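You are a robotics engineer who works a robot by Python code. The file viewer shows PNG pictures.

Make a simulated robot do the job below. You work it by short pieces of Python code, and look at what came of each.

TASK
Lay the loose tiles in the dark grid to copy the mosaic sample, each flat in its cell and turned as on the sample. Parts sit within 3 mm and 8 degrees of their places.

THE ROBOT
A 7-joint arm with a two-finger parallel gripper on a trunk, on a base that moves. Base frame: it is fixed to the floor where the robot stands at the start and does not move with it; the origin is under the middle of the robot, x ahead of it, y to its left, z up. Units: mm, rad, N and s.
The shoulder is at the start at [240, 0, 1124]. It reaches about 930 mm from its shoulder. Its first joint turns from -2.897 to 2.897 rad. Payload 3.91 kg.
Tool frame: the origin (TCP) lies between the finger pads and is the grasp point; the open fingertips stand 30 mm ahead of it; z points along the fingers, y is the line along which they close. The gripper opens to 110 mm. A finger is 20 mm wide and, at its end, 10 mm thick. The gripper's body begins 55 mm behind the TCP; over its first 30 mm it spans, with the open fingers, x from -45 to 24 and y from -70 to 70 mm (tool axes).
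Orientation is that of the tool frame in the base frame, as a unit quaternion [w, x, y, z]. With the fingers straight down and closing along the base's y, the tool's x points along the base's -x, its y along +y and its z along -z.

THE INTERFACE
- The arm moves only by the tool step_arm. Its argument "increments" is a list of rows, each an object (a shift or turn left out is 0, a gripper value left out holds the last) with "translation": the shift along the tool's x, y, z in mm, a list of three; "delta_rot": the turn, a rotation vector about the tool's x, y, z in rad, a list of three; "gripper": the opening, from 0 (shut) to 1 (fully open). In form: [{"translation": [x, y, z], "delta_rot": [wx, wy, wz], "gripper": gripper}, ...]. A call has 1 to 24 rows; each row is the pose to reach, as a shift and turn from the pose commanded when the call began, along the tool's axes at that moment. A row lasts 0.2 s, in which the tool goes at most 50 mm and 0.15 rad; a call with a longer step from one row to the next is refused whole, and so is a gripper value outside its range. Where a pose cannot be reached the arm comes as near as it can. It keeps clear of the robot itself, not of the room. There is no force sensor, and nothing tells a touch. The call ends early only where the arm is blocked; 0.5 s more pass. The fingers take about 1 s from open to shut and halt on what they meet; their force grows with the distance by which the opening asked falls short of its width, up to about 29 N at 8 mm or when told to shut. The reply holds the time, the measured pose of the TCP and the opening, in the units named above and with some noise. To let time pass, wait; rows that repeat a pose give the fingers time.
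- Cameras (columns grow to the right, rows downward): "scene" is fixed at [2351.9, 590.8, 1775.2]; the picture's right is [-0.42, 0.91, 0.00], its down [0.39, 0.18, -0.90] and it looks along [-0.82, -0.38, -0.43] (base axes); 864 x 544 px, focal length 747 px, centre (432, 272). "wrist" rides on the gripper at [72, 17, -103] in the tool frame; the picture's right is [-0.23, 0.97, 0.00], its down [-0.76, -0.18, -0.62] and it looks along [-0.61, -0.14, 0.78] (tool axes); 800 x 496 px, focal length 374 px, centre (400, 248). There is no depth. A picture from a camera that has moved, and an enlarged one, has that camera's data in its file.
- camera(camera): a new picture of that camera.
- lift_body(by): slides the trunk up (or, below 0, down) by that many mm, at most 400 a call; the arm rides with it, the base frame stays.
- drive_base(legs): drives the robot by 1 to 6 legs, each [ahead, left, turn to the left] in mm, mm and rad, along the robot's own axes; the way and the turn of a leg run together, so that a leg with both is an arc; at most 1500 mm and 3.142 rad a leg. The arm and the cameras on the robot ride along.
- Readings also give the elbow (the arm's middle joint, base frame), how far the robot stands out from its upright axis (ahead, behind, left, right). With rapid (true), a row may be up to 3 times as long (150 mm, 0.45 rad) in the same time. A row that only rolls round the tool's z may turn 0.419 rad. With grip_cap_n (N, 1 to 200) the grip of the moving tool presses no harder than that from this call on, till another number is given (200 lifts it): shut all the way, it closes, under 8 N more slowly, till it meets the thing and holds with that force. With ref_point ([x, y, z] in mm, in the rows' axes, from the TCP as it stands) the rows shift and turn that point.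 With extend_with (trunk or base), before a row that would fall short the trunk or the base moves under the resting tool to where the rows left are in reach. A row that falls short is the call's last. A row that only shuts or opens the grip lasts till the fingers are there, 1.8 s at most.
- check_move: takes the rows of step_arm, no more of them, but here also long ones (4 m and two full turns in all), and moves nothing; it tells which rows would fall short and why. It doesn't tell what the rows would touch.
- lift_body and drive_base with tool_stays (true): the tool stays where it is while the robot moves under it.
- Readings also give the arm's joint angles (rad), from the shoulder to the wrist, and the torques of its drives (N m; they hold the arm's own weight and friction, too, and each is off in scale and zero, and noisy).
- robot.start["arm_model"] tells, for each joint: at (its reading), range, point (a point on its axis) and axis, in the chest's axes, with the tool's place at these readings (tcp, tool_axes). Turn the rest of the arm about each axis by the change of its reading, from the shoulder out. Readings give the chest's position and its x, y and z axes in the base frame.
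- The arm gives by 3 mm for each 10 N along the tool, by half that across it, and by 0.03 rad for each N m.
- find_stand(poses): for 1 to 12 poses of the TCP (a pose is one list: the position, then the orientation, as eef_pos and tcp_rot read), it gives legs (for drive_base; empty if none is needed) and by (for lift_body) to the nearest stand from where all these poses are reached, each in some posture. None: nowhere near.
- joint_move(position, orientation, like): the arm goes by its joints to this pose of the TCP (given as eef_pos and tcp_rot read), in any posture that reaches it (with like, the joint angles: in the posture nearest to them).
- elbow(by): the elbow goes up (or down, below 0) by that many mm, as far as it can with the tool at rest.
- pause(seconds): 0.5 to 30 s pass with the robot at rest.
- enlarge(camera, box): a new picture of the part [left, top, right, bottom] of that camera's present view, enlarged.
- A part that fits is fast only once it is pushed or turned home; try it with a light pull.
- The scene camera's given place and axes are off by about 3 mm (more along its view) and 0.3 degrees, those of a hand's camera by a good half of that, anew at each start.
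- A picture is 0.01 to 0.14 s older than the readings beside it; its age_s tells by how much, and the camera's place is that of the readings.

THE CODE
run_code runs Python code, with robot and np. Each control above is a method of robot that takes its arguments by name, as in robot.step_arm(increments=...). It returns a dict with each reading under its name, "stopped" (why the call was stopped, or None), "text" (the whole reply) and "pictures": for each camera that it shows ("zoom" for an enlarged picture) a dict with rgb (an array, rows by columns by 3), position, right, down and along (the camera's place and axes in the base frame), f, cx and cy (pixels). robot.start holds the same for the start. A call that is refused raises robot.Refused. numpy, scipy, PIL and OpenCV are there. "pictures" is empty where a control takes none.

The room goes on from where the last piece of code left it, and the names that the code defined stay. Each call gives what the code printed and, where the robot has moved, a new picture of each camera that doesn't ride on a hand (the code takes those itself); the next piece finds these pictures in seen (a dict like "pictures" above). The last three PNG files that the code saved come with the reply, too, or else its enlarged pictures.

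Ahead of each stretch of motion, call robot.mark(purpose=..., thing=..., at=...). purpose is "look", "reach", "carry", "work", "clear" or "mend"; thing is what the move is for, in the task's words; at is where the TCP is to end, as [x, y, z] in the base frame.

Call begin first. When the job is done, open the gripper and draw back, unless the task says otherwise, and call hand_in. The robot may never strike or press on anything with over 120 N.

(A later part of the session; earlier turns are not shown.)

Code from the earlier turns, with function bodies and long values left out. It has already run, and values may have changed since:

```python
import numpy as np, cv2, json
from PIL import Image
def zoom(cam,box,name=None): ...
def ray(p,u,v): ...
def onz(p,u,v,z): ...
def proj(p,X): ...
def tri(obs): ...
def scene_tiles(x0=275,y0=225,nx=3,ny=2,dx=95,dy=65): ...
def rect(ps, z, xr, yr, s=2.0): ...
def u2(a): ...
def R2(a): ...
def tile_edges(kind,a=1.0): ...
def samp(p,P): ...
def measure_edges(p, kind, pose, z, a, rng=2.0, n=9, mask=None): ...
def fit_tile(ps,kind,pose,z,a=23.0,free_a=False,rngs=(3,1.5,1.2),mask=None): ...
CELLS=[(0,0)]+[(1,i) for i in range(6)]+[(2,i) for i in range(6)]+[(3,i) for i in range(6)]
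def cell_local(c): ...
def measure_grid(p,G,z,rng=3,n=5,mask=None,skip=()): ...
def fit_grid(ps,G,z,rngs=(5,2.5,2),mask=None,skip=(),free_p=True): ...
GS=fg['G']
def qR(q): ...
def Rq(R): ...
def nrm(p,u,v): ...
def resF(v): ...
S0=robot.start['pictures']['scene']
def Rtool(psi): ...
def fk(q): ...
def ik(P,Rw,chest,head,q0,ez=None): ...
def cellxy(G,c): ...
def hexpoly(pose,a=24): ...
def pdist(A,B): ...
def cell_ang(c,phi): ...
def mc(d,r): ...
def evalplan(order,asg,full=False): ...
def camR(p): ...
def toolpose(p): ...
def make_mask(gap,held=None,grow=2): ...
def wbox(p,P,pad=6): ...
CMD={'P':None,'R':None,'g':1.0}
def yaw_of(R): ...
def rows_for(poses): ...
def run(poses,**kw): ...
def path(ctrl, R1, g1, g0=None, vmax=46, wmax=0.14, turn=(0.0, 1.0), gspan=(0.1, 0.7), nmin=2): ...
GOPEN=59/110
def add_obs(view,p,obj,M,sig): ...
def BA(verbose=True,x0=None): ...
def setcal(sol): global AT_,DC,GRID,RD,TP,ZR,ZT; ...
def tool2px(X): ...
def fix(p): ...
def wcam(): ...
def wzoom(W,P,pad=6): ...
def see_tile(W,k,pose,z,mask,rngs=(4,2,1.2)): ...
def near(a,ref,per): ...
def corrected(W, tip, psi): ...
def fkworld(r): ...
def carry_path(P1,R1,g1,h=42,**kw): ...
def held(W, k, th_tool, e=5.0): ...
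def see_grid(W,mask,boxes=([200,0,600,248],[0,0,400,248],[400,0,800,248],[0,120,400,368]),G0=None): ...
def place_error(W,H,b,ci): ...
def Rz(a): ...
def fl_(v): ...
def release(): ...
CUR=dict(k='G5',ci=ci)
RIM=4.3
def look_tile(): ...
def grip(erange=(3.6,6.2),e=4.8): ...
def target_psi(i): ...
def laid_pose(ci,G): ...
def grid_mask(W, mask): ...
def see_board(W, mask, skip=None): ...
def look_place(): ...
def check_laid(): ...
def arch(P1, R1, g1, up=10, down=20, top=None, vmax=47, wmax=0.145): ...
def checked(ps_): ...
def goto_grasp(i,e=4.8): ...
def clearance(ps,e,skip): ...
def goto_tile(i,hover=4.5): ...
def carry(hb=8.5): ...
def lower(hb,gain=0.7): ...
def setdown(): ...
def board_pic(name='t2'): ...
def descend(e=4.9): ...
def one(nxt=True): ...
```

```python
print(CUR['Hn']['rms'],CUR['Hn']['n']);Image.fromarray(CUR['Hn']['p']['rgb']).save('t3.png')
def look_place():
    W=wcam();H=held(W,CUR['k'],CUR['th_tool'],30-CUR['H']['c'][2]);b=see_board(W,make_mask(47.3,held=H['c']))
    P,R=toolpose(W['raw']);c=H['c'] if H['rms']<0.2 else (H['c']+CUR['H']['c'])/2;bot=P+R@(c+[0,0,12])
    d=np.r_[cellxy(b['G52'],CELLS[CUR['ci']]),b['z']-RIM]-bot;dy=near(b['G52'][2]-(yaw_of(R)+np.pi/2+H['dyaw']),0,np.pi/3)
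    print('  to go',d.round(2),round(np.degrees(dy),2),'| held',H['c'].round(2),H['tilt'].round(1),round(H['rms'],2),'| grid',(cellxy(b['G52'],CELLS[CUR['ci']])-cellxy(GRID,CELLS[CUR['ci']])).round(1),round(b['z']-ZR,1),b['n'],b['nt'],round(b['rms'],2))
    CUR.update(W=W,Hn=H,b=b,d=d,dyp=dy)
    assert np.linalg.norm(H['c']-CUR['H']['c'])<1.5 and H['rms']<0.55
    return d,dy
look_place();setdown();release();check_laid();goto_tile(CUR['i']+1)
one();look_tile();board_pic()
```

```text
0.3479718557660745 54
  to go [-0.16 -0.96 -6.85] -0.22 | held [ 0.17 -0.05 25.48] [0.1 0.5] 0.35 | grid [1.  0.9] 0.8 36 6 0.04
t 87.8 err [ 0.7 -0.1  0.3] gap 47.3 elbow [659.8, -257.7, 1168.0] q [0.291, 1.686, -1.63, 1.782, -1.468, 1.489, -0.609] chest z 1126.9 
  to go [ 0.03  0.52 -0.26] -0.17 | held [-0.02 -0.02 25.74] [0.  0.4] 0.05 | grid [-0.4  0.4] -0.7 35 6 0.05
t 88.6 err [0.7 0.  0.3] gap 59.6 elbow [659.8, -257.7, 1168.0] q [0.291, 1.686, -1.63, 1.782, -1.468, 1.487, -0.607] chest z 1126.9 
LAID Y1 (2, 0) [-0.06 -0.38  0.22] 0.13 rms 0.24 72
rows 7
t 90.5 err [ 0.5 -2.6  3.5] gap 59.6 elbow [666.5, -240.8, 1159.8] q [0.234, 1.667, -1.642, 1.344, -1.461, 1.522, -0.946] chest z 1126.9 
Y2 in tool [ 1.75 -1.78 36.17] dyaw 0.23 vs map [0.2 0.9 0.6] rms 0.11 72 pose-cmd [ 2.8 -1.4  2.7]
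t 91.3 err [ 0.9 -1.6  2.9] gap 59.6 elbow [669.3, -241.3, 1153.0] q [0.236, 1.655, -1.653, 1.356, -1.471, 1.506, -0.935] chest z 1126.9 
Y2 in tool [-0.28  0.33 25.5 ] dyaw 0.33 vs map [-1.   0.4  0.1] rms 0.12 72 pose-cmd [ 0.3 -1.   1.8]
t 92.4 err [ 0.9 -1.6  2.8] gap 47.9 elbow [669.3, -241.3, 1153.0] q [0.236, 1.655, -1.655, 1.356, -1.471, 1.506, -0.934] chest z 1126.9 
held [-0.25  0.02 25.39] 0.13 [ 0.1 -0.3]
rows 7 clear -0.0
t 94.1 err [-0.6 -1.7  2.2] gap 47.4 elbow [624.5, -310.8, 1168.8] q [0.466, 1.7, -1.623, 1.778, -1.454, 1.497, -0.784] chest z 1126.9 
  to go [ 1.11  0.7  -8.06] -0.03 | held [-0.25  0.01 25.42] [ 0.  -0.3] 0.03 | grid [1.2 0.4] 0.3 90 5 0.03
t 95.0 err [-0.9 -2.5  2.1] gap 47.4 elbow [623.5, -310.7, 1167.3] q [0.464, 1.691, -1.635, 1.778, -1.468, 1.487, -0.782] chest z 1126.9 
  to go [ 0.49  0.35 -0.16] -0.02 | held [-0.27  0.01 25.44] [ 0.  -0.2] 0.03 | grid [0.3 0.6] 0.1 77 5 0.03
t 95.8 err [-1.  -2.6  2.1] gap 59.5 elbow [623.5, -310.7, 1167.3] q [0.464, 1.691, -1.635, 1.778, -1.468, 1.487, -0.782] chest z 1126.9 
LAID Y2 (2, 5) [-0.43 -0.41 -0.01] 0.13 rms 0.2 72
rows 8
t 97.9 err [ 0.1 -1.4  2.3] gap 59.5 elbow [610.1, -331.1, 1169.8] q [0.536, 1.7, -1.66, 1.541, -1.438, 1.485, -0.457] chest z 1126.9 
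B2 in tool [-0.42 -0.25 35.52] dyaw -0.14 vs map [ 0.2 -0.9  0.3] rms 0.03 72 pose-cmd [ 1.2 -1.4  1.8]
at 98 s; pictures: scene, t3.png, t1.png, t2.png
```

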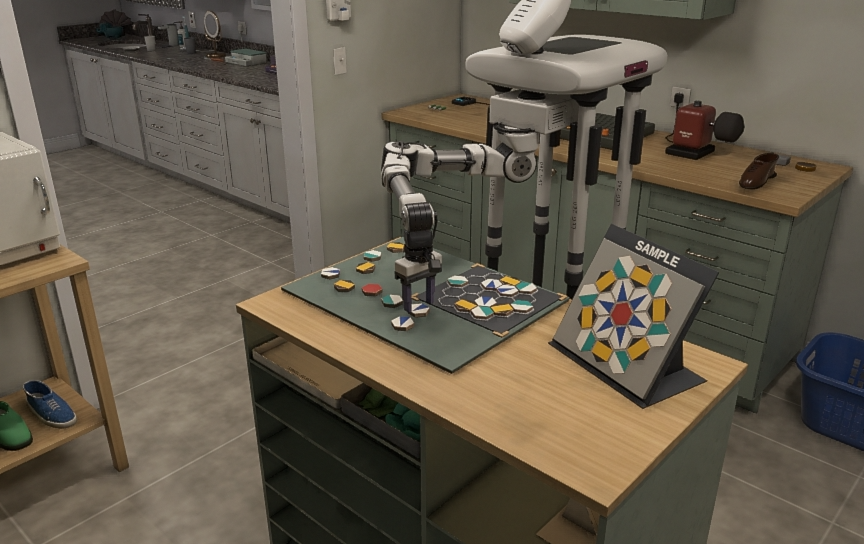

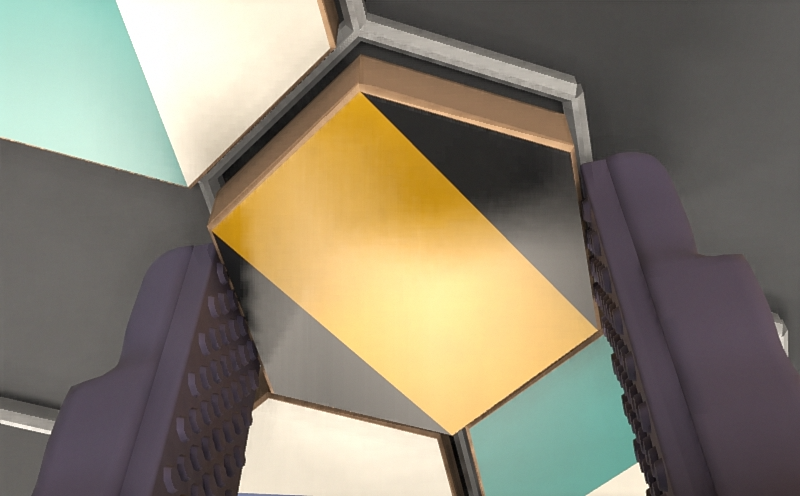

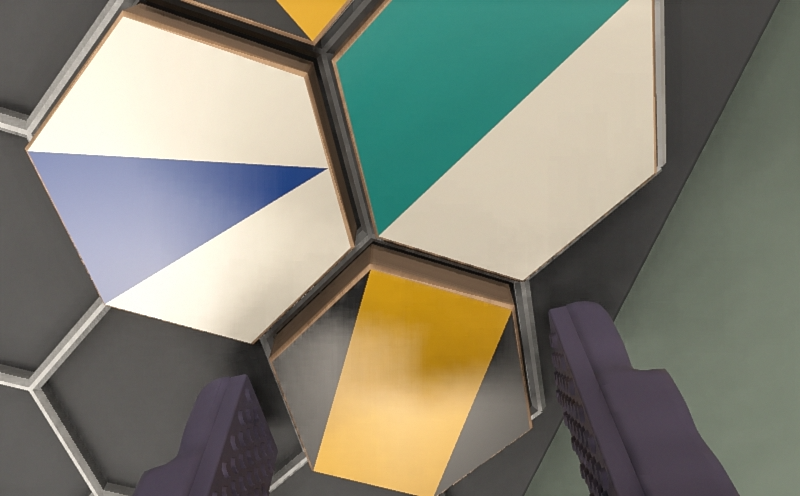

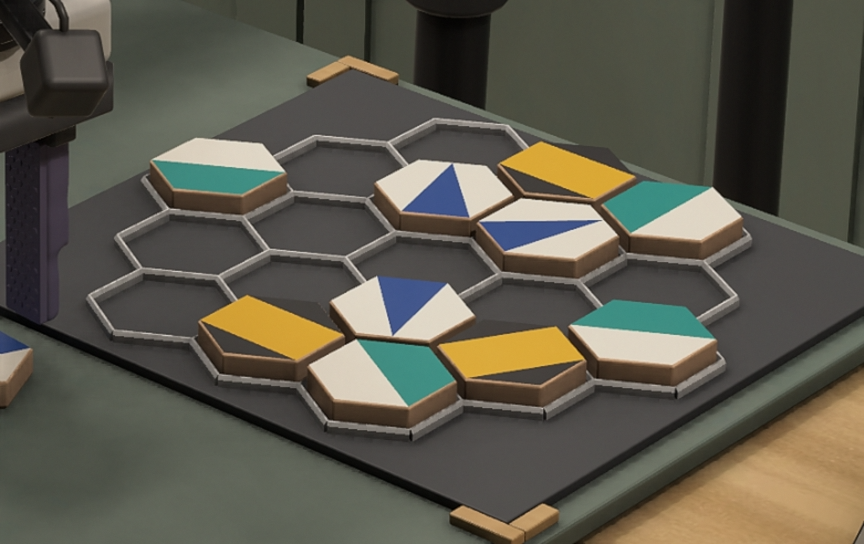

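```python
one();one();one();look_tile();Image.fromarray(CUR['W']['rgb']).save('w.png');board_pic()
```

```text
B2 in tool [-0.43 -0.26 35.53] dyaw -0.13 vs map [ 0.2 -0.9  0.3] rms 0.03 72 pose-cmd [ 1.2 -1.4  1.8]
t 98.5 err [-1. -1.  2.] gap 59.5 elbow [608.9, -331.7, 1165.6] q [0.536, 1.688, -1.672, 1.545, -1.45, 1.473, -0.457] chest z 1126.9 
B2 in tool [-0.    0.12 25.34] dyaw -0.21 vs map [0.5 0.2 0.3] rms 0.04 72 pose-cmd [ 1.1 -0.5  1.6]
t 99.9 err [-1.  -1.2  2. ] gap 47.3 elbow [608.9, -331.7, 1165.6] q [0.536, 1.688, -1.672, 1.545, -1.45, 1.471, -0.457] chest z 1126.9 
held [ 0.22  0.   25.14] -0.12 [ 0.1 -0.5]
rows 8 clear -0.0
t 101.8 err [ 0.6 -1.9  1.1] gap 47.3 elbow [593.3, -338.3, 1193.0] q [0.578, 1.768, -1.644, 1.969, -1.415, 1.426, 0.326] chest z 1123.1 
  to go [-0.71  1.58 -6.57] -0.11 | held [ 0.28  0.01 25.1 ] [ 0.1 -0.7] 0.03 | grid [1.6 0.7] 0.4 59 5 0.04
t 102.7 err [-0.5 -2.4  1.6] gap 47.3 elbow [596.2, -337.6, 1186.0] q [0.574, 1.761, -1.656, 1.976, -1.428, 1.415, 0.335] chest z 1123.1 
  to go [ 0.5  -0.28 -0.26] -0.13 | held [ 0.29  0.03 25.09] [ 0.1 -0.7] 0.03 | grid [1.9 0.8] -1.3 52 5 0.1
t 103.5 err [-0.6 -2.3  1.5] gap 59.2 elbow [596.2, -337.6, 1186.0] q [0.574, 1.761, -1.656, 1.976, -1.428, 1.415, 0.337] chest z 1123.1 
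LAID B2 (1, 5) [-0.6   0.21  0.04] 0.08 rms 0.12 72
rows 12
t 106.3 err [-0.4 -0.3  2.7] gap 59.2 elbow [312.4, -444.2, 1183.5] q [1.457, 1.742, -1.62, 2.018, -1.44, 1.45, -0.168] chest z 1123.1 
G6 in tool [-0.14  0.58 36.84] dyaw -0.17 vs map [-0.1  0.4 -1.1] rms 0.06 63 pose-cmd [0.2 0.3 1.8]
t 107.2 err [ 0.5 -0.4  2.2] gap 59.2 elbow [313.3, -444.1, 1176.7] q [1.452, 1.73, -1.642, 2.018, -1.461, 1.435, -0.166] chest z 1123.1 
G6 in tool [-0.2  -0.15 25.58] dyaw -0.18 vs map [ 0.9  0.3 -0.1] rms 0.05 63 pose-cmd [ 1.4 -0.1  2. ]
t 108.5 err [ 0.5 -0.4  2.2] gap 47.6 elbow [313.9, -445.1, 1178.3] q [1.452, 1.73, -1.642, 2.018, -1.463, 1.435, -0.166] chest z 1123.1 
held [-0.13  0.05 25.32] -0.07 [-0.1 -0.7]
rows 15 clear -0.0
t 112.0 err [-0.8  0.6  1.7] gap 47.3 elbow [591.7, -346.2, 1169.1] q [0.6, 1.698, -1.613, 1.857, -1.468, 1.494, -0.84] chest z 1125.6 
  to go [ 0.17 -0.55 -7.56] 0.12 | held [-0.09  0.05 25.26] [-0.3 -0.6] 0.05 | grid [ 0.8 -0.8] 0.2 44 4 0.04
t 112.8 err [-0.5 -0.6  1.7] gap 47.3 elbow [592.1, -349.7, 1165.1] q [0.602, 1.689, -1.625, 1.859, -1.478, 1.485, -0.841] chest z 1125.6 
  to go [ 0.34  0.26 -0.39] 0.08 | held [-0.1   0.06 25.26] [-0.3 -0.7] 0.05 | grid [ 1.  -0.7] -0.5 40 4 0.03
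t 113.8 err [-0.5 -0.7  1.7] gap 59.5 elbow [592.1, -349.7, 1165.1] q [0.602, 1.688, -1.625, 1.859, -1.478, 1.485, -0.841] chest z 1125.6 
LAID G6 (3, 5) [-0.35 -0.31  0.09] -0.16 rms 0.11 63
rows 11
t 116.4 err [-0.4 -2.  -0.3] gap 59.5 elbow [510.5, -409.6, 1152.6] q [0.89, 1.651, -1.625, 1.419, -1.487, 1.529, -1.751] chest z 1125.6 
Y3 in tool [-0.14  0.28 32.95] dyaw 0.27 vs map [ 0.4 -0.8  0.3] rms 0.04 72 pose-cmd [ 0.7 -1.5 -0.8]
t 117.1 err [-0.8 -2.3  1.2] gap 59.5 elbow [506.0, -410.1, 1147.8] q [0.888, 1.642, -1.632, 1.421, -1.496, 1.518, -1.749] chest z 1125.6 
Y3 in tool [-0.15  0.01 25.62] dyaw 0.29 vs map [ 0.2 -0.6 -0.5] rms 0.04 72 pose-cmd [ 0.4 -1.1 -0.1]
t 118.3 err [-0.7 -2.3  1.2] gap 47.5 elbow [506.0, -410.1, 1147.8] q [0.888, 1.642, -1.632, 1.421, -1.496, 1.518, -1.758] chest z 1125.6 
held [-0.14 -0.04 25.63] -0.18 [-0.4  0.6]
rows 15 clear -0.0
t 121.9 err [-0.7 -1.7  0.2] gap 47.5 elbow [650.3, -260.4, 1212.6] q [0.3, 1.817, -1.665, 2.047, -1.395, 1.379, 0.674] chest z 1124.1 
  to go [ 1.05  0.86 -6.86] -0.19 | held [ 0.16  0.1  25.2 ] [ 0.8 -0.4] 0.19 | grid [0.4 0.8] -0.4 23 6 0.11
t 122.7 err [-0.3 -1.1  1.1] gap 47.5 elbow [651.3, -256.1, 1203.2] q [0.293, 1.808, -1.679, 2.039, -1.405, 1.372, 0.67] chest z 1124.2 
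  to go [-0.56 -0.05  0.1 ] -0.08 | held [ 0.08  0.01 25.27] [-0. -0.] 0.21 | grid [ 2.1 -0.1] 0.8 0 7 0.05
t 123.5 err [-0.3 -1.   1. ] gap 59.6 elbow [651.3, -256.1, 1203.2] q [0.293, 1.808, -1.679, 2.04, -1.405, 1.372, 0.672] chest z 1124.1 
LAID Y3 (2, 1) [0.63 0.19 0.14] -0.06 rms 0.2 72
rows 13
t 126.6 err [-1.3 -1.9  2.3] gap 59.6 elbow [516.9, -395.7, 1197.5] q [0.853, 1.796, -1.74, 1.604, -1.351, 1.396, 0.637] chest z 1124.1 
R in tool [-0.33 -0.65 36.25] dyaw -0.08 vs map [-0.  -0.9  1.1] rms 0.12 54 pose-cmd [ 0.6 -2.2  3.3]
at 127 s; pictures: scene, t1.png, w.png, t2.png
```

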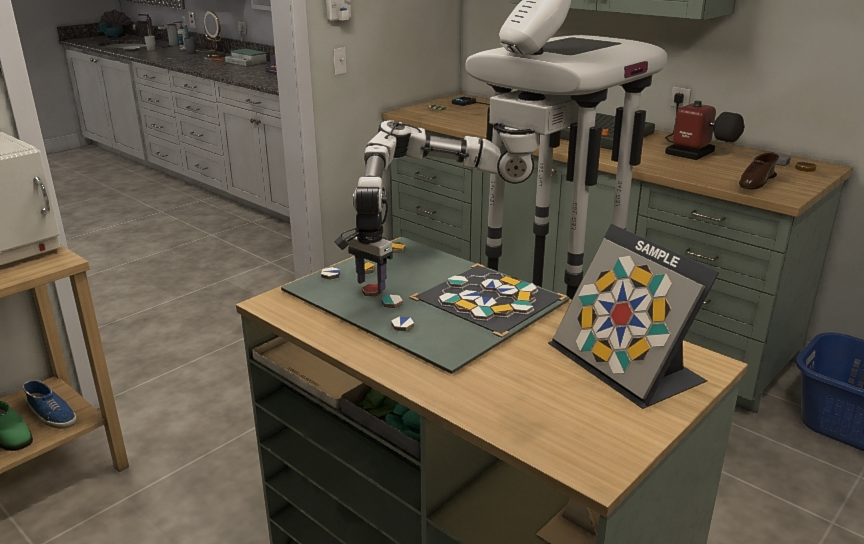

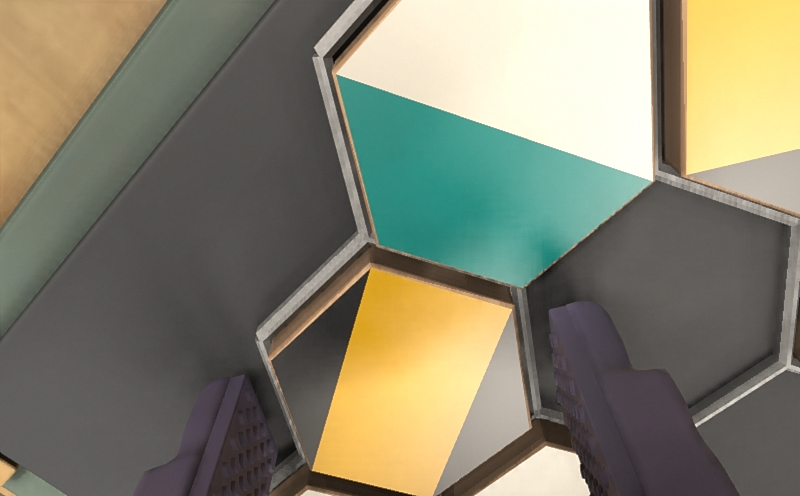

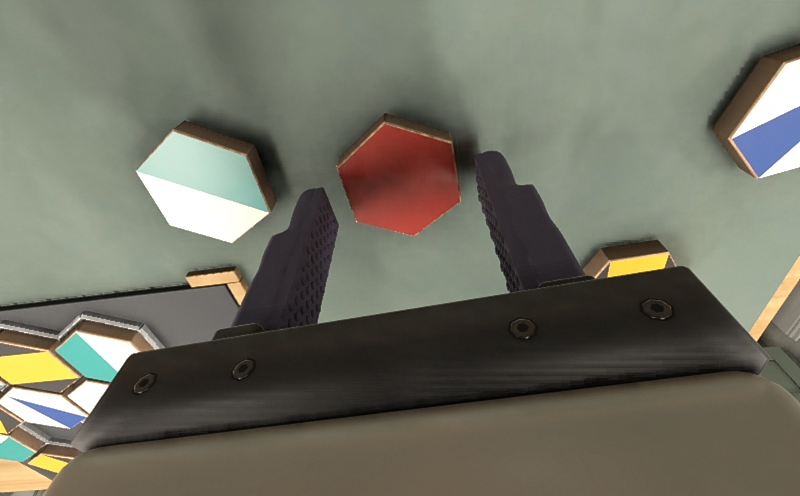

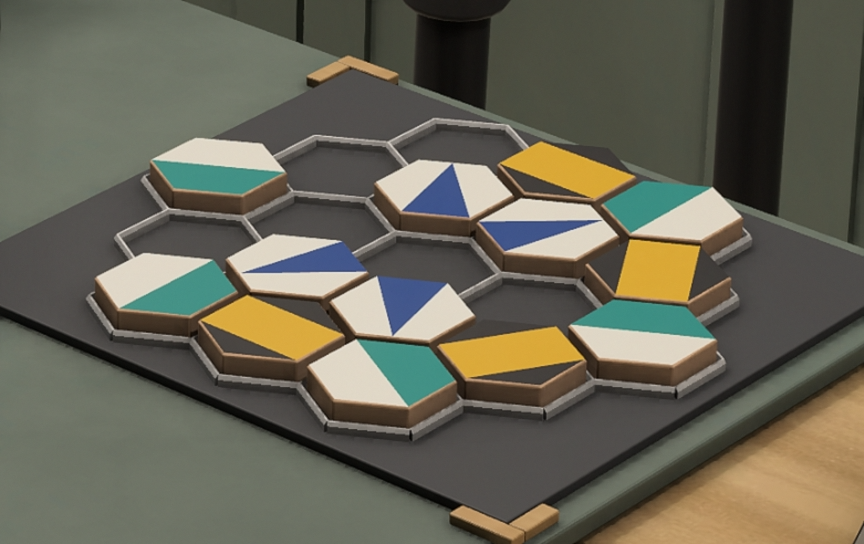

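```python
OFFG=np.array([0.7,-0.4,1.2])
one();one();look_tile();Image.fromarray(CUR['W']['rgb']).save('w.png');board_pic()
```

```text
R in tool [-0.33 -0.65 36.25] dyaw -0.07 vs map [-0.  -0.9  1.1] rms 0.11 54 pose-cmd [ 0.6 -2.2  3.3]
t 127.2 err [ 0.9 -1.5  2.4] gap 59.6 elbow [520.1, -400.1, 1190.1] q [0.848, 1.772, -1.742, 1.6, -1.377, 1.398, 0.641] chest z 1122.3 
R in tool [-1.45  0.81 25.4 ] dyaw -0.24 vs map [ 0.1 -1.5 -0.8] rms 0.14 54 pose-cmd [ 2.2 -2.1  0.9]
t 128.4 err [ 0.9 -1.5  2.3] gap 47.5 elbow [520.1, -400.1, 1190.1] q [0.848, 1.772, -1.742, 1.6, -1.377, 1.398, 0.642] chest z 1122.3 
held [-1.53 -0.05 25.36] 0.11 [-0.4 -0.1]
rows 11 clear -0.0
t 131.1 err [-1.4  0.2  3.1] gap 47.6 elbow [606.4, -317.6, 1215.5] q [0.515, 1.834, -1.669, 2.066, -1.381, 1.365, 1.522] chest z 1125.8 
  to go [ 0.93 -0.91 -9.29] -0.07 | held [-1.4   0.07 25.06] [-0.  -0.3] 0.03 | grid [ 0.8 -0.1] -0.3 30 7 0.05
t 132.0 err [0.1 0.6 3.8] gap 47.6 elbow [606.4, -319.8, 1211.2] q [0.513, 1.824, -1.689, 2.063, -1.398, 1.353, 1.52] chest z 1125.9 
  to go [-0.7   0.38 -0.26] -0.06 | held [-1.4   0.07 25.04] [-0.  -0.2] 0.01 | grid [ 1.4 -1.1] 0.3 29 8 0.04
t 132.7 err [-1.3  0.   2. ] gap 59.5 elbow [612.3, -319.4, 1209.4] q [0.511, 1.824, -1.691, 2.063, -1.401, 1.353, 1.522] chest z 1125.8 
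LAID R (0, 0) [ 0.53 -0.22 -0.04] -0.22 rms 0.14 54
rows 12
t 135.5 err [-1.2  1.3  1.9] gap 59.5 elbow [395.5, -442.8, 1178.7] q [1.218, 1.735, -1.642, 1.843, -1.429, 1.463, 0.047] chest z 1122.4 
Y4 in tool [ 0.27  1.7  35.45] dyaw 0.15 vs map [ 0.8 -0.3 -0.6] rms 0.16 72 pose-cmd [0.7 0.4 0.9]
t 136.2 err [-1.  -0.6  2. ] gap 59.5 elbow [398.6, -441.4, 1174.2] q [1.215, 1.723, -1.66, 1.838, -1.447, 1.449, 0.047] chest z 1122.4 
Y4 in tool [-0.47  0.04 25.38] dyaw 0.09 vs map [-0.1  0.2 -0.1] rms 0.17 72 pose-cmd [0.6 0.4 1.1]
t 137.4 err [-0.9 -0.6  2. ] gap 47.6 elbow [398.6, -441.4, 1174.2] q [1.215, 1.723, -1.66, 1.838, -1.447, 1.449, 0.047] chest z 1122.4 
held [-0.66 -0.05 25.53] 0.13 [-0.4  0.7]
rows 11 clear -0.0
t 140.1 err [-2.2 -0.5  1.6] gap 47.5 elbow [559.6, -370.7, 1190.1] q [0.714, 1.761, -1.627, 2.037, -1.426, 1.438, 0.267] chest z 1124.8 
  to go [ 1.39  0.01 -8.54] 0.0 | held [-0.55  0.   25.25] [ 0.3 -0.1] 0.04 | grid [ 2.1 -0.1] 0.8 0 6 0.04
t 141.0 err [-0.2 -0.9  3.8] gap 47.5 elbow [560.9, -368.6, 1187.5] q [0.709, 1.752, -1.642, 2.03, -1.44, 1.431, 0.265] chest z 1124.8 
  to go [-0.64  0.24 -1.25] 0.04 | held [-0.55 -0.01 25.22] [ 0.2 -0.1] 0.03 | grid [1.9 1. ] -0.2 0 7 0.04
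t 141.8 err [-1.6 -0.1  2.9] gap 59.2 elbow [561.9, -369.9, 1184.1] q [0.709, 1.751, -1.644, 2.032, -1.442, 1.429, 0.265] chest z 1124.8 
LAID Y4 (2, 4) [ 0.74 -0.15  0.18] 0.23 rms 0.18 72
rows 8
t 144.0 err [-0.5 -1.8  2.5] gap 59.2 elbow [565.7, -368.3, 1172.7] q [0.691, 1.712, -1.663, 1.555, -1.428, 1.48, -0.182] chest z 1124.8 
G3 in tool [-0.7  -0.9  36.12] dyaw 0.07 vs map [ 1.   0.3 -0.3] rms 0.08 63 pose-cmd [ 2.7 -0.7  1.9]
at 144 s; pictures: scene, t1.png, w.png, t2.png
```

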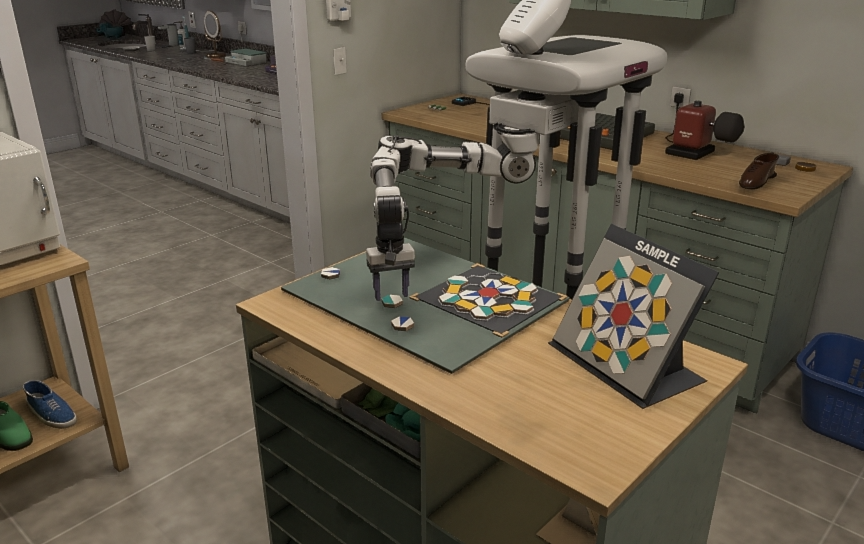

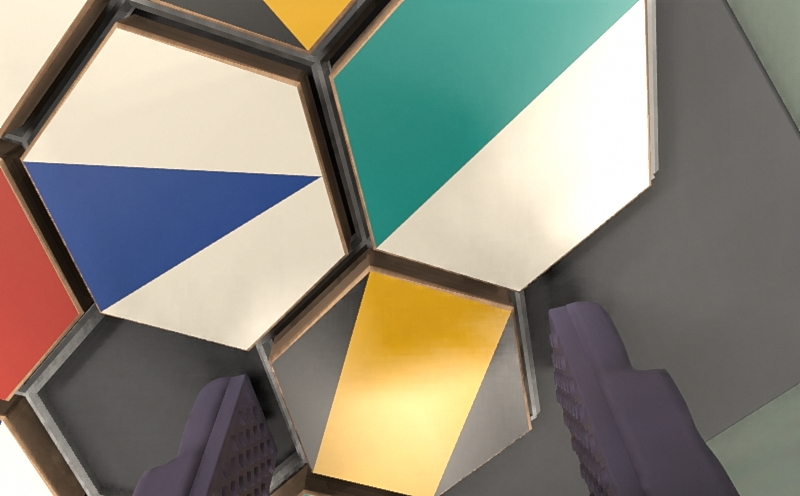

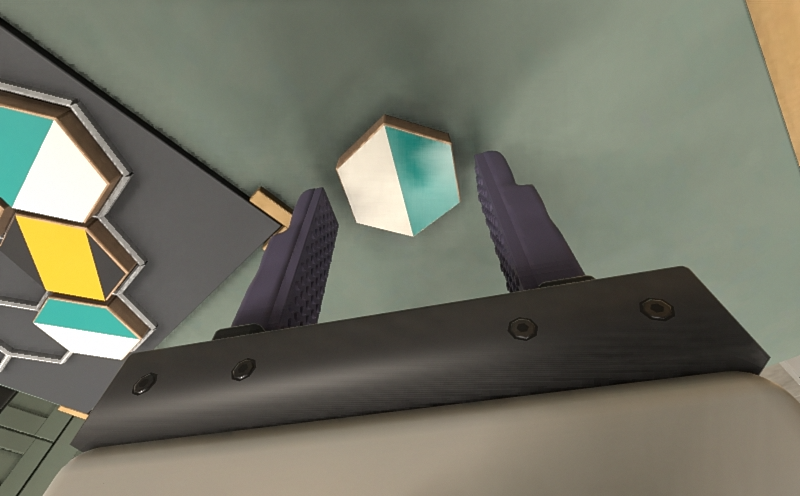

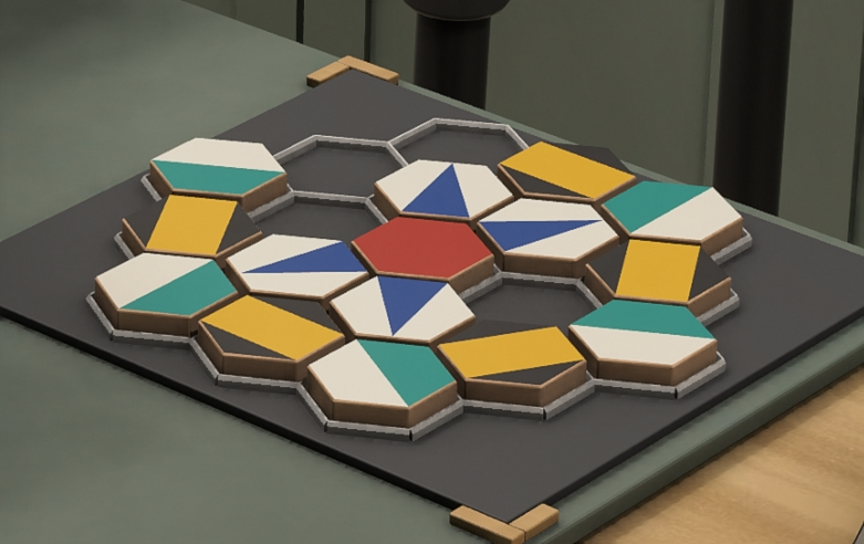

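```python
W=CUR['W'];P,R=toolpose(W['raw'])
for z in (895,898):
    for u,v in ((260,188),(292,212),(250,199)):
        X=onz(W,u,v,z);print(z,X.round(1),((X-P)@R).round(1))
zoom('wrist',[220,160,360,247],'t1')
```

```text
895 [ 857.9 -156.6  895. ] [  8.9 -63.   43.6]
895 [ 852.6 -173.2  895. ] [ -6.2 -54.2  43.6]
895 [ 850.1 -154.2  895. ] [  4.7 -70.1  43.6]
898 [ 860.  -156.9  898. ] [ 10.2 -61.4  40.6]
898 [ 854.8 -173.2  898. ] [ -4.6 -52.8  40.6]
898 [ 852.4 -154.5  898. ] [  6.1 -68.3  40.6]
at 144 s; pictures: t1.png
```

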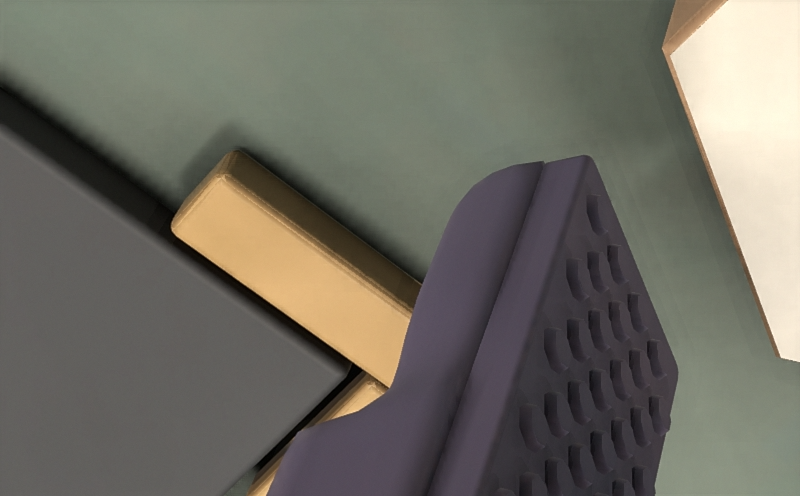

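```python
OFFG=np.array([0.3,-0.4,1.4])
one();one();look_tile();Image.fromarray(CUR['W']['rgb']).save('w.png');board_pic()
```

```text
G3 in tool [-0.7  -0.89 36.11] dyaw 0.07 vs map [ 1.   0.3 -0.3] rms 0.08 63 pose-cmd [ 2.7 -0.7  1.9]
t 144.7 err [ 1.1 -0.9  2.2] gap 59.2 elbow [563.1, -369.0, 1166.6] q [0.693, 1.7, -1.677, 1.564, -1.443, 1.464, -0.176] chest z 1124.8 
G3 in tool [ 0.26  0.19 25.24] dyaw -0.02 vs map [ 0.9 -0.9 -0.1] rms 0.04 63 pose-cmd [ 1.7 -1.8  1.4]
t 146.1 err [ 1.1 -0.9  2.2] gap 47.3 elbow [563.1, -369.0, 1166.6] q [0.693, 1.7, -1.677, 1.564, -1.443, 1.464, -0.176] chest z 1124.8 
held [ 0.39  0.03 25.14] -0.09 [0.  0.5]
rows 11 clear -0.0
t 148.7 err [0.  2.4 0.3] gap 47.3 elbow [562.9, -364.9, 1208.0] q [0.695, 1.806, -1.597, 2.405, -1.431, 1.382, 0.642] chest z 1126.0 
  to go [-0.98 -1.69 -7.05] -0.4 | held [ 0.43  0.04 25.12] [-0.   0.1] 0.02 | grid [0.9 0.3] 0.0 16 4 0.06
t 149.7 err [ 1.7 -0.1  1.1] gap 47.3 elbow [558.7, -366.3, 1207.1] q [0.702, 1.798, -1.616, 2.407, -1.449, 1.372, 0.646] chest z 1126.0 
  to go [-0.39  0.67 -0.27] -0.04 | held [ 0.43  0.01 25.13] [-0.   0.1] 0.02 | grid [2.2 0.6] 0.0 16 4 0.06
t 150.7 err [ 2.3 -1.3  0.7] gap 59.5 elbow [561.9, -365.2, 1206.3] q [0.703, 1.798, -1.616, 2.407, -1.449, 1.374, 0.642] chest z 1126.0 
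LAID G3 (3, 3) [ 0.25 -0.66  0.03] 0.02 rms 0.02 63
rows 12
t 153.5 err [-1.1 -0.4  0.5] gap 59.5 elbow [228.2, -429.1, 1153.4] q [1.681, 1.655, -1.553, 2.288, -1.496, 1.527, -0.864] chest z 1124.4 
Y6 in tool [-0.81  0.64 34.18] dyaw 0.01 vs map [-0.7 -1.2  0.9] rms 0.05 72 pose-cmd [-0.4 -1.   1.1]
t 154.1 err [-0.4  0.7  0.3] gap 59.5 elbow [231.7, -429.3, 1148.2] q [1.676, 1.646, -1.578, 2.288, -1.518, 1.517, -0.86] chest z 1124.4 
Y6 in tool [-1.27  0.05 24.87] dyaw 0.02 vs map [ 0.6 -0.7  0. ] rms 0.04 72 pose-cmd [1.4 0.2 0.2]
t 155.3 err [-0.4  0.7  0.3] gap 47.6 elbow [231.7, -429.3, 1148.2] q [1.677, 1.644, -1.578, 2.288, -1.52, 1.515, -0.86] chest z 1124.4 
held [-1.13  0.01 24.65] 0.05 [-0.1  0.2]
rows 12 clear -0.0
t 158.2 err [-0.2 -1.1  2.2] gap 47.1 elbow [542.2, -382.3, 1183.3] q [0.778, 1.73, -1.571, 2.318, -1.456, 1.468, -0.557] chest z 1124.5 
  to go [ 0.35  0.   -8.9 ] 0.16 | held [-1.07  0.05 24.49] [0.1 0.2] 0.05 | grid [1.  0.8] -0.4 0 7 0.04
t 158.9 err [1.2 0.5 1.9] gap 47.5 elbow [544.7, -384.7, 1177.0] q [0.773, 1.721, -1.593, 2.313, -1.477, 1.457, -0.557] chest z 1124.6 
  to go [-0.76  0.12 -0.08] 0.11 | held [-1.13 -0.01 24.6 ] [-0.1  0.3] 0.04 | grid [ 0.6 -0.2] 0.9 0 7 0.04
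t 159.7 err [0.2 0.7 1.3] gap 59.5 elbow [544.7, -384.7, 1177.0] q [0.771, 1.719, -1.597, 2.313, -1.478, 1.457, -0.557] chest z 1124.5 
LAID Y6 (2, 3) [ 0.71 -0.11 -0.01] -0.21 rms 0.1 72
rows 13
t 162.8 err [-2.4 -0.  -0.1] gap 59.5 elbow [455.0, -430.7, 1152.0] q [1.054, 1.649, -1.62, 1.442, -1.489, 1.532, -1.396] chest z 1126.3 
B4 in tool [-0.47  1.53 33.88] dyaw -0.19 vs map [-0.5 -1.   0.2] rms 0.02 72 pose-cmd [-1.4 -1.2  0.1]
at 163 s; pictures: scene, t1.png, w.png, t2.png
```

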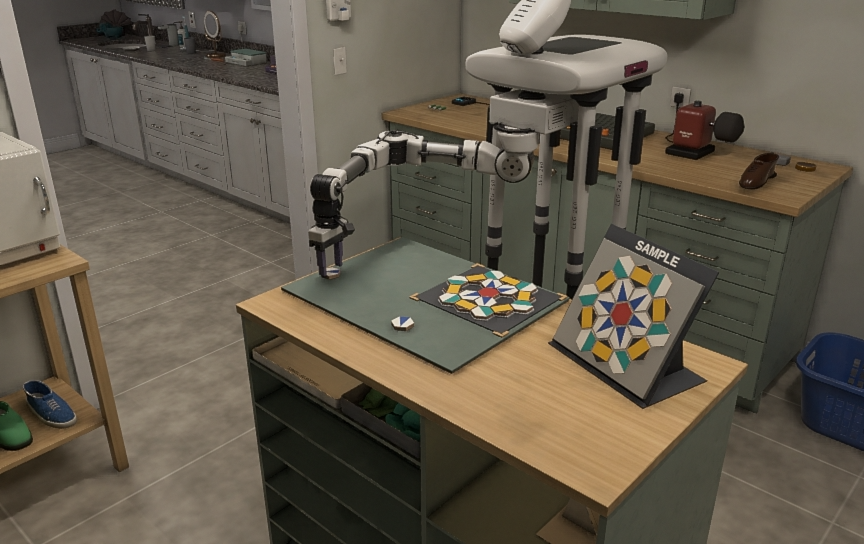

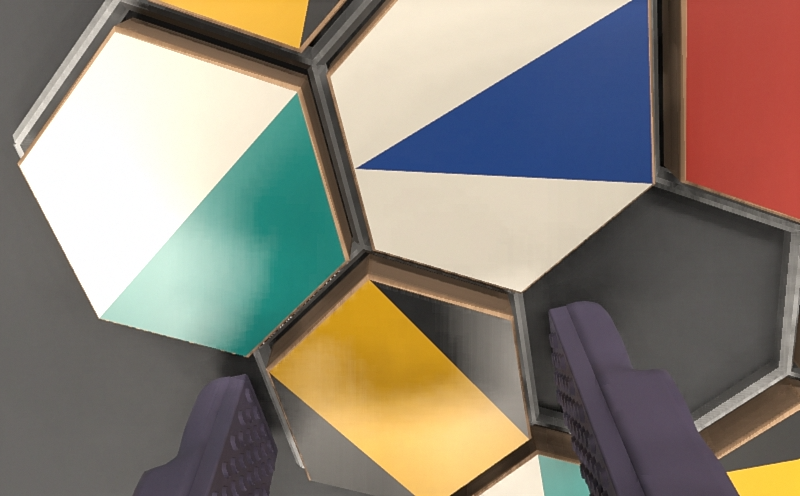

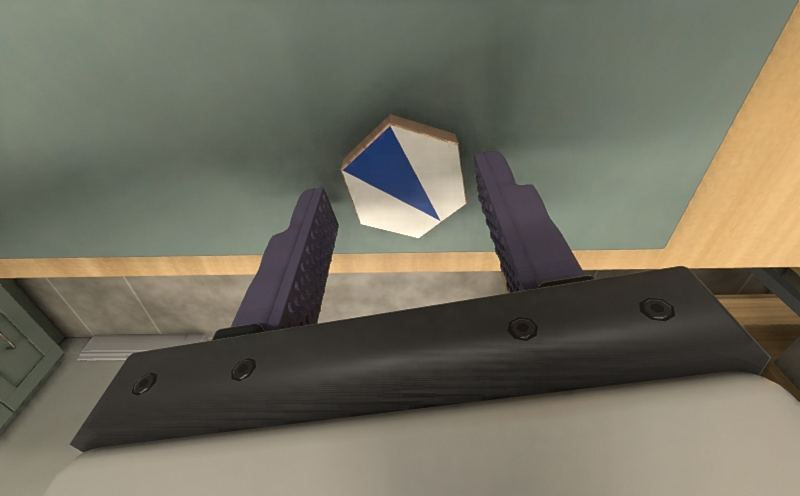

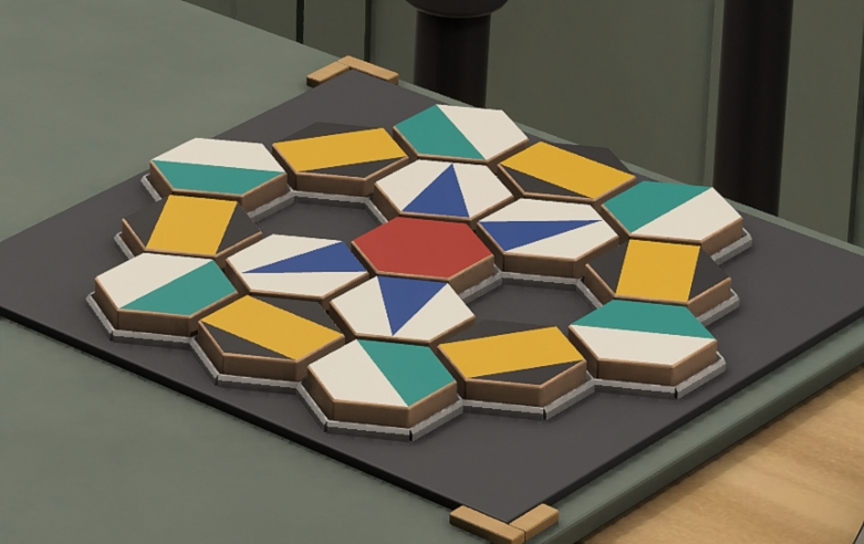

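```python
descend(4.0);grip(erange=(3.1,4.8),e=3.9);carry(10.0)
e=30-CUR['Hn']['c'][2];print('depth',e)
lower(e+0.6)
Image.fromarray(CUR['b']['gz'][0]['rgb']).save('t1.png')
uv=proj(S0,[*cellxy(GS,CELLS[CUR['ci']]),914]);zoom('scene',[uv[0]-30,uv[1]-22,uv[0]+30,uv[1]+16],'t2')
```

```text
B4 in tool [-0.46  1.53 33.86] dyaw -0.19 vs map [-0.5 -1.   0.3] rms 0.02 72 pose-cmd [-1.4 -1.2  0.1]
t 163.6 err [-1.1 -1.4  2.4] gap 59.5 elbow [453.8, -431.3, 1151.3] q [1.049, 1.641, -1.628, 1.433, -1.497, 1.524, -1.4] chest z 1126.3 
B4 in tool [ 0.12 -0.57 26.23] dyaw -0.15 vs map [ 0.1 -1.1  0.4] rms 0.02 72 pose-cmd [ 0.4 -1.7  0.9]
t 164.9 err [-1.2 -1.5  2.2] gap 47.5 elbow [453.8, -431.3, 1151.3] q [1.049, 1.641, -1.628, 1.433, -1.497, 1.524, -1.4] chest z 1126.3 
held [ 0.2  -0.02 26.18] 0.07 [-0.2  0.4]
rows 13 clear -0.0
t 167.9 err [-1.3 -1.9  2.1] gap 47.5 elbow [565.0, -362.7, 1199.9] q [0.684, 1.782, -1.618, 2.154, -1.419, 1.412, 0.407] chest z 1126.6 
  to go [  1.22   0.6  -10.1 ] -0.15 | held [ 0.24 -0.05 26.21] [-0.3  0.7] 0.02 | grid [1.1 0.4] 0.2 0 11 0.07
depth 3.792037092426071
t 168.7 err [-0.2 -1.6  2.3] gap 47.5 elbow [571.7, -359.7, 1198.4] q [0.677, 1.775, -1.634, 2.147, -1.433, 1.405, 0.407] chest z 1126.6 
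  to go [-1.17  0.29 -4.27] -0.18 | held [ 0.31  0.   26.01] [-0.2  0.4] 0.01 | grid [0.6 0.6] 1.0 0 11 0.07
at 169 s; pictures: scene, t1.png, t2.png
```

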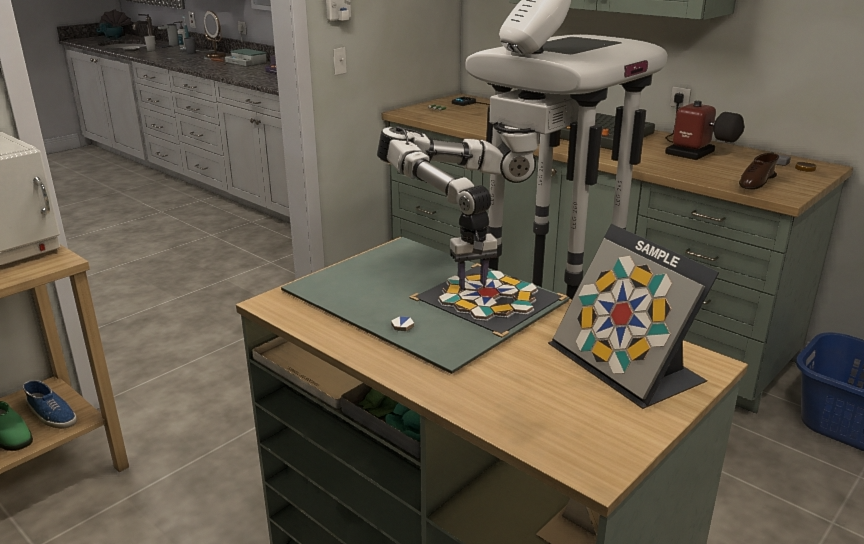

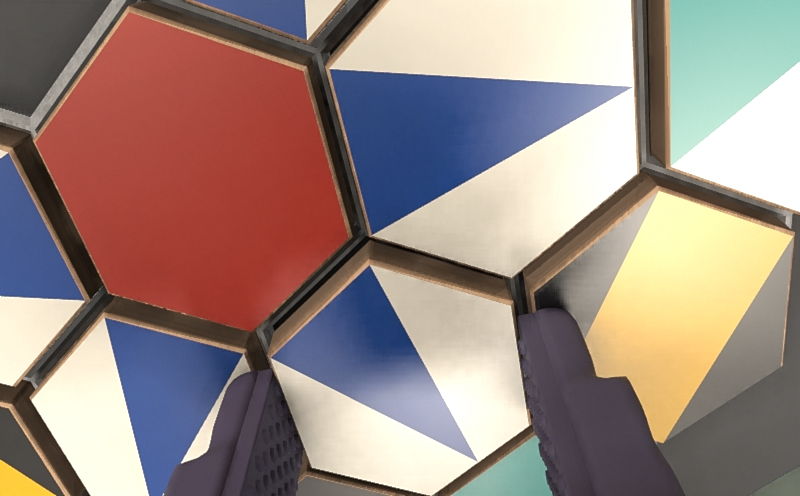

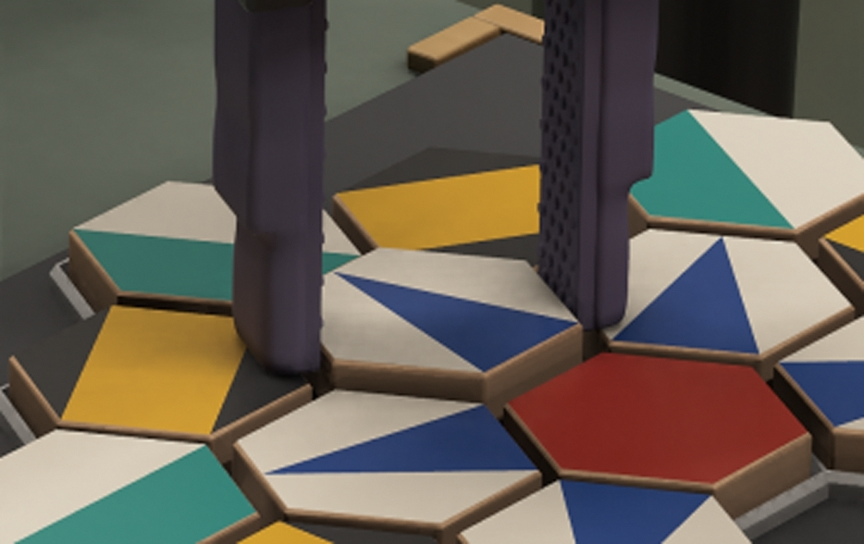

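```python
run([(CMD['P']+CUR['d']*[0.55,0.55,0],CMD['R'],0.0)]);d,dy=look_place()
assert np.linalg.norm(d[:2])<1.1
release();check_laid()
uv=proj(S0,[*cellxy(GS,CELLS[CUR['ci']]),914]);zoom('scene',[uv[0]-30,uv[1]-22,uv[0]+30,uv[1]+16],'t2')
```

```text
t 169.3 err [-0.3 -2.5  2.5] gap 47.5 elbow [571.7, -359.7, 1198.4] q [0.681, 1.775, -1.634, 2.15, -1.433, 1.405, 0.407] chest z 1126.6 
  to go [-0.31  0.69 -4.31] -0.28 | held [ 0.31  0.   26.03] [-0.1  0.5] 0.01 | grid [ 1. -0.] 1.4 0 11 0.07
t 170.2 err [-0.4 -2.5  2.6] gap 59.3 elbow [571.7, -359.7, 1198.4] q [0.681, 1.775, -1.634, 2.15, -1.433, 1.405, 0.407] chest z 1126.6 
LAID B4 (1, 4) [ 0.23 -0.49  0.12] -0.06 rms 0.02 72
at 170 s; pictures: scene, t1.png, t2.png
```

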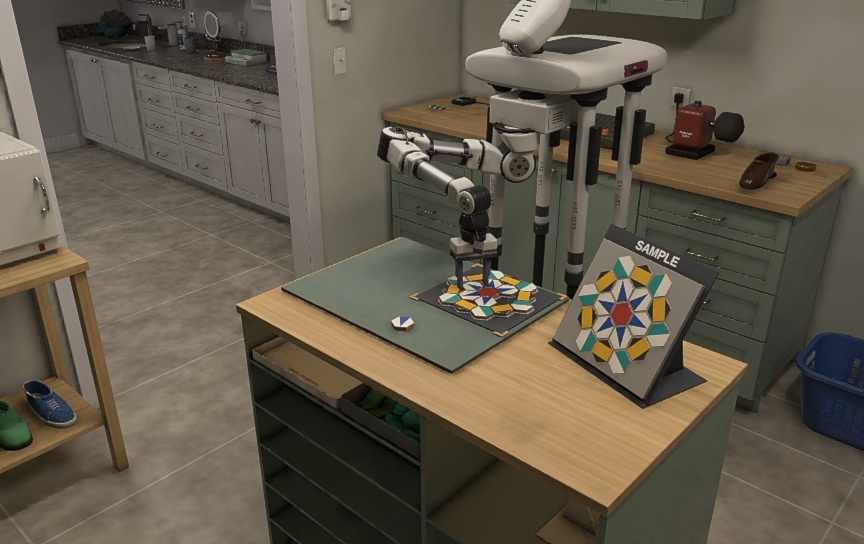

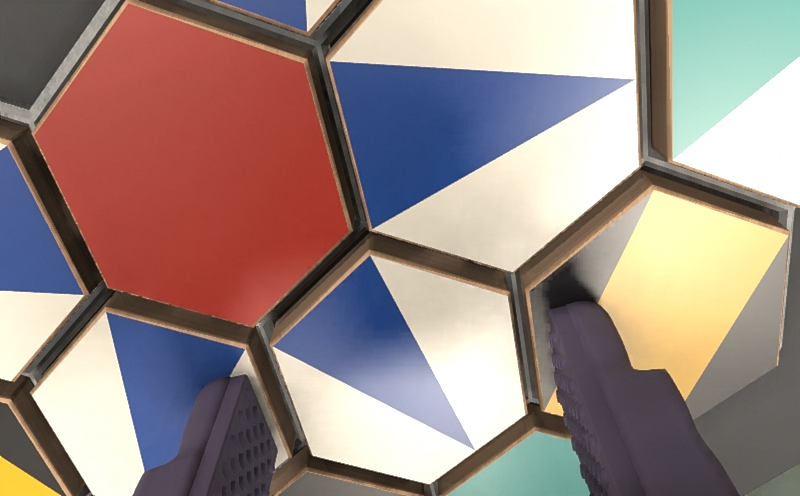

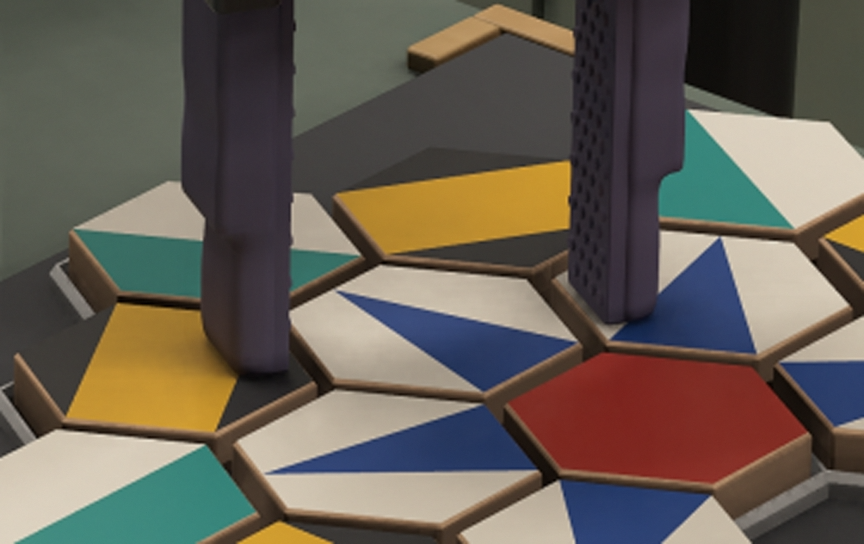

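```python
goto_tile(18);descend(4.0);grip(erange=(3.1,4.8),e=3.9);carry(10.0)
e=30-CUR['Hn']['c'][2];print('depth',e)
lower(e+1.2,gain=0.55)
Image.fromarray(CUR['b']['gz'][0]['rgb']).save('t1.png')
uv=proj(S0,[*cellxy(GS,CELLS[CUR['ci']]),914]);zoom('scene',[uv[0]-30,uv[1]-22,uv[0]+30,uv[1]+16],'t2')
```

```text
rows 10
t 172.7 err [-1.4  0.1  1.9] gap 59.3 elbow [649.4, -278.5, 1162.9] q [0.34, 1.684, -1.695, 1.157, -1.419, 1.504, -0.26] chest z 1126.6 
B1 in tool [-0.78  0.32 35.56] dyaw 0.17 vs map [-0.3 -1.2 -0. ] rms 0.06 72 pose-cmd [ 0.6 -1.2  1.5]
t 173.3 err [ 0.7 -1.2  1.3] gap 59.3 elbow [651.5, -274.9, 1158.8] q [0.34, 1.672, -1.703, 1.154, -1.426, 1.492, -0.262] chest z 1126.6 
B1 in tool [-0.25 -1.11 26.61] dyaw 0.16 vs map [ 0.1 -0.2  0.5] rms 0.03 72 pose-cmd [ 1.7 -1.1  2.1]
t 174.7 err [ 0.9 -1.4  1.2] gap 47.4 elbow [651.5, -274.9, 1158.8] q [0.34, 1.672, -1.703, 1.152, -1.426, 1.492, -0.264] chest z 1126.6 
held [-0.36  0.01 26.52] -0.03 [0.  0.6]
rows 12 clear -0.0
t 177.6 err [-0.3 -0.1  0.2] gap 47.2 elbow [640.8, -285.5, 1176.1] q [0.379, 1.724, -1.609, 1.972, -1.44, 1.477, -0.508] chest z 1123.9 
  to go [ 1.03  0.56 -8.18] -0.19 | held [-0.46 -0.05 26.68] [-0.2  0.7] 0.02 | grid [0.5 1.1] 0.0 0 10 0.07
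depth 3.3238849091736142
t 178.4 err [-0.6 -1.9  1. ] gap 47.2 elbow [640.6, -285.2, 1171.4] q [0.379, 1.721, -1.613, 1.97, -1.445, 1.475, -0.51] chest z 1123.9 
  to go [ 0.01  0.7  -5.81] -0.16 | held [-0.39 -0.02 26.52] [0.  0.5] 0.02 | grid [ 0.3 -0.3] 1.5 0 9 0.05
at 178 s; pictures: scene, t1.png, t2.png
```

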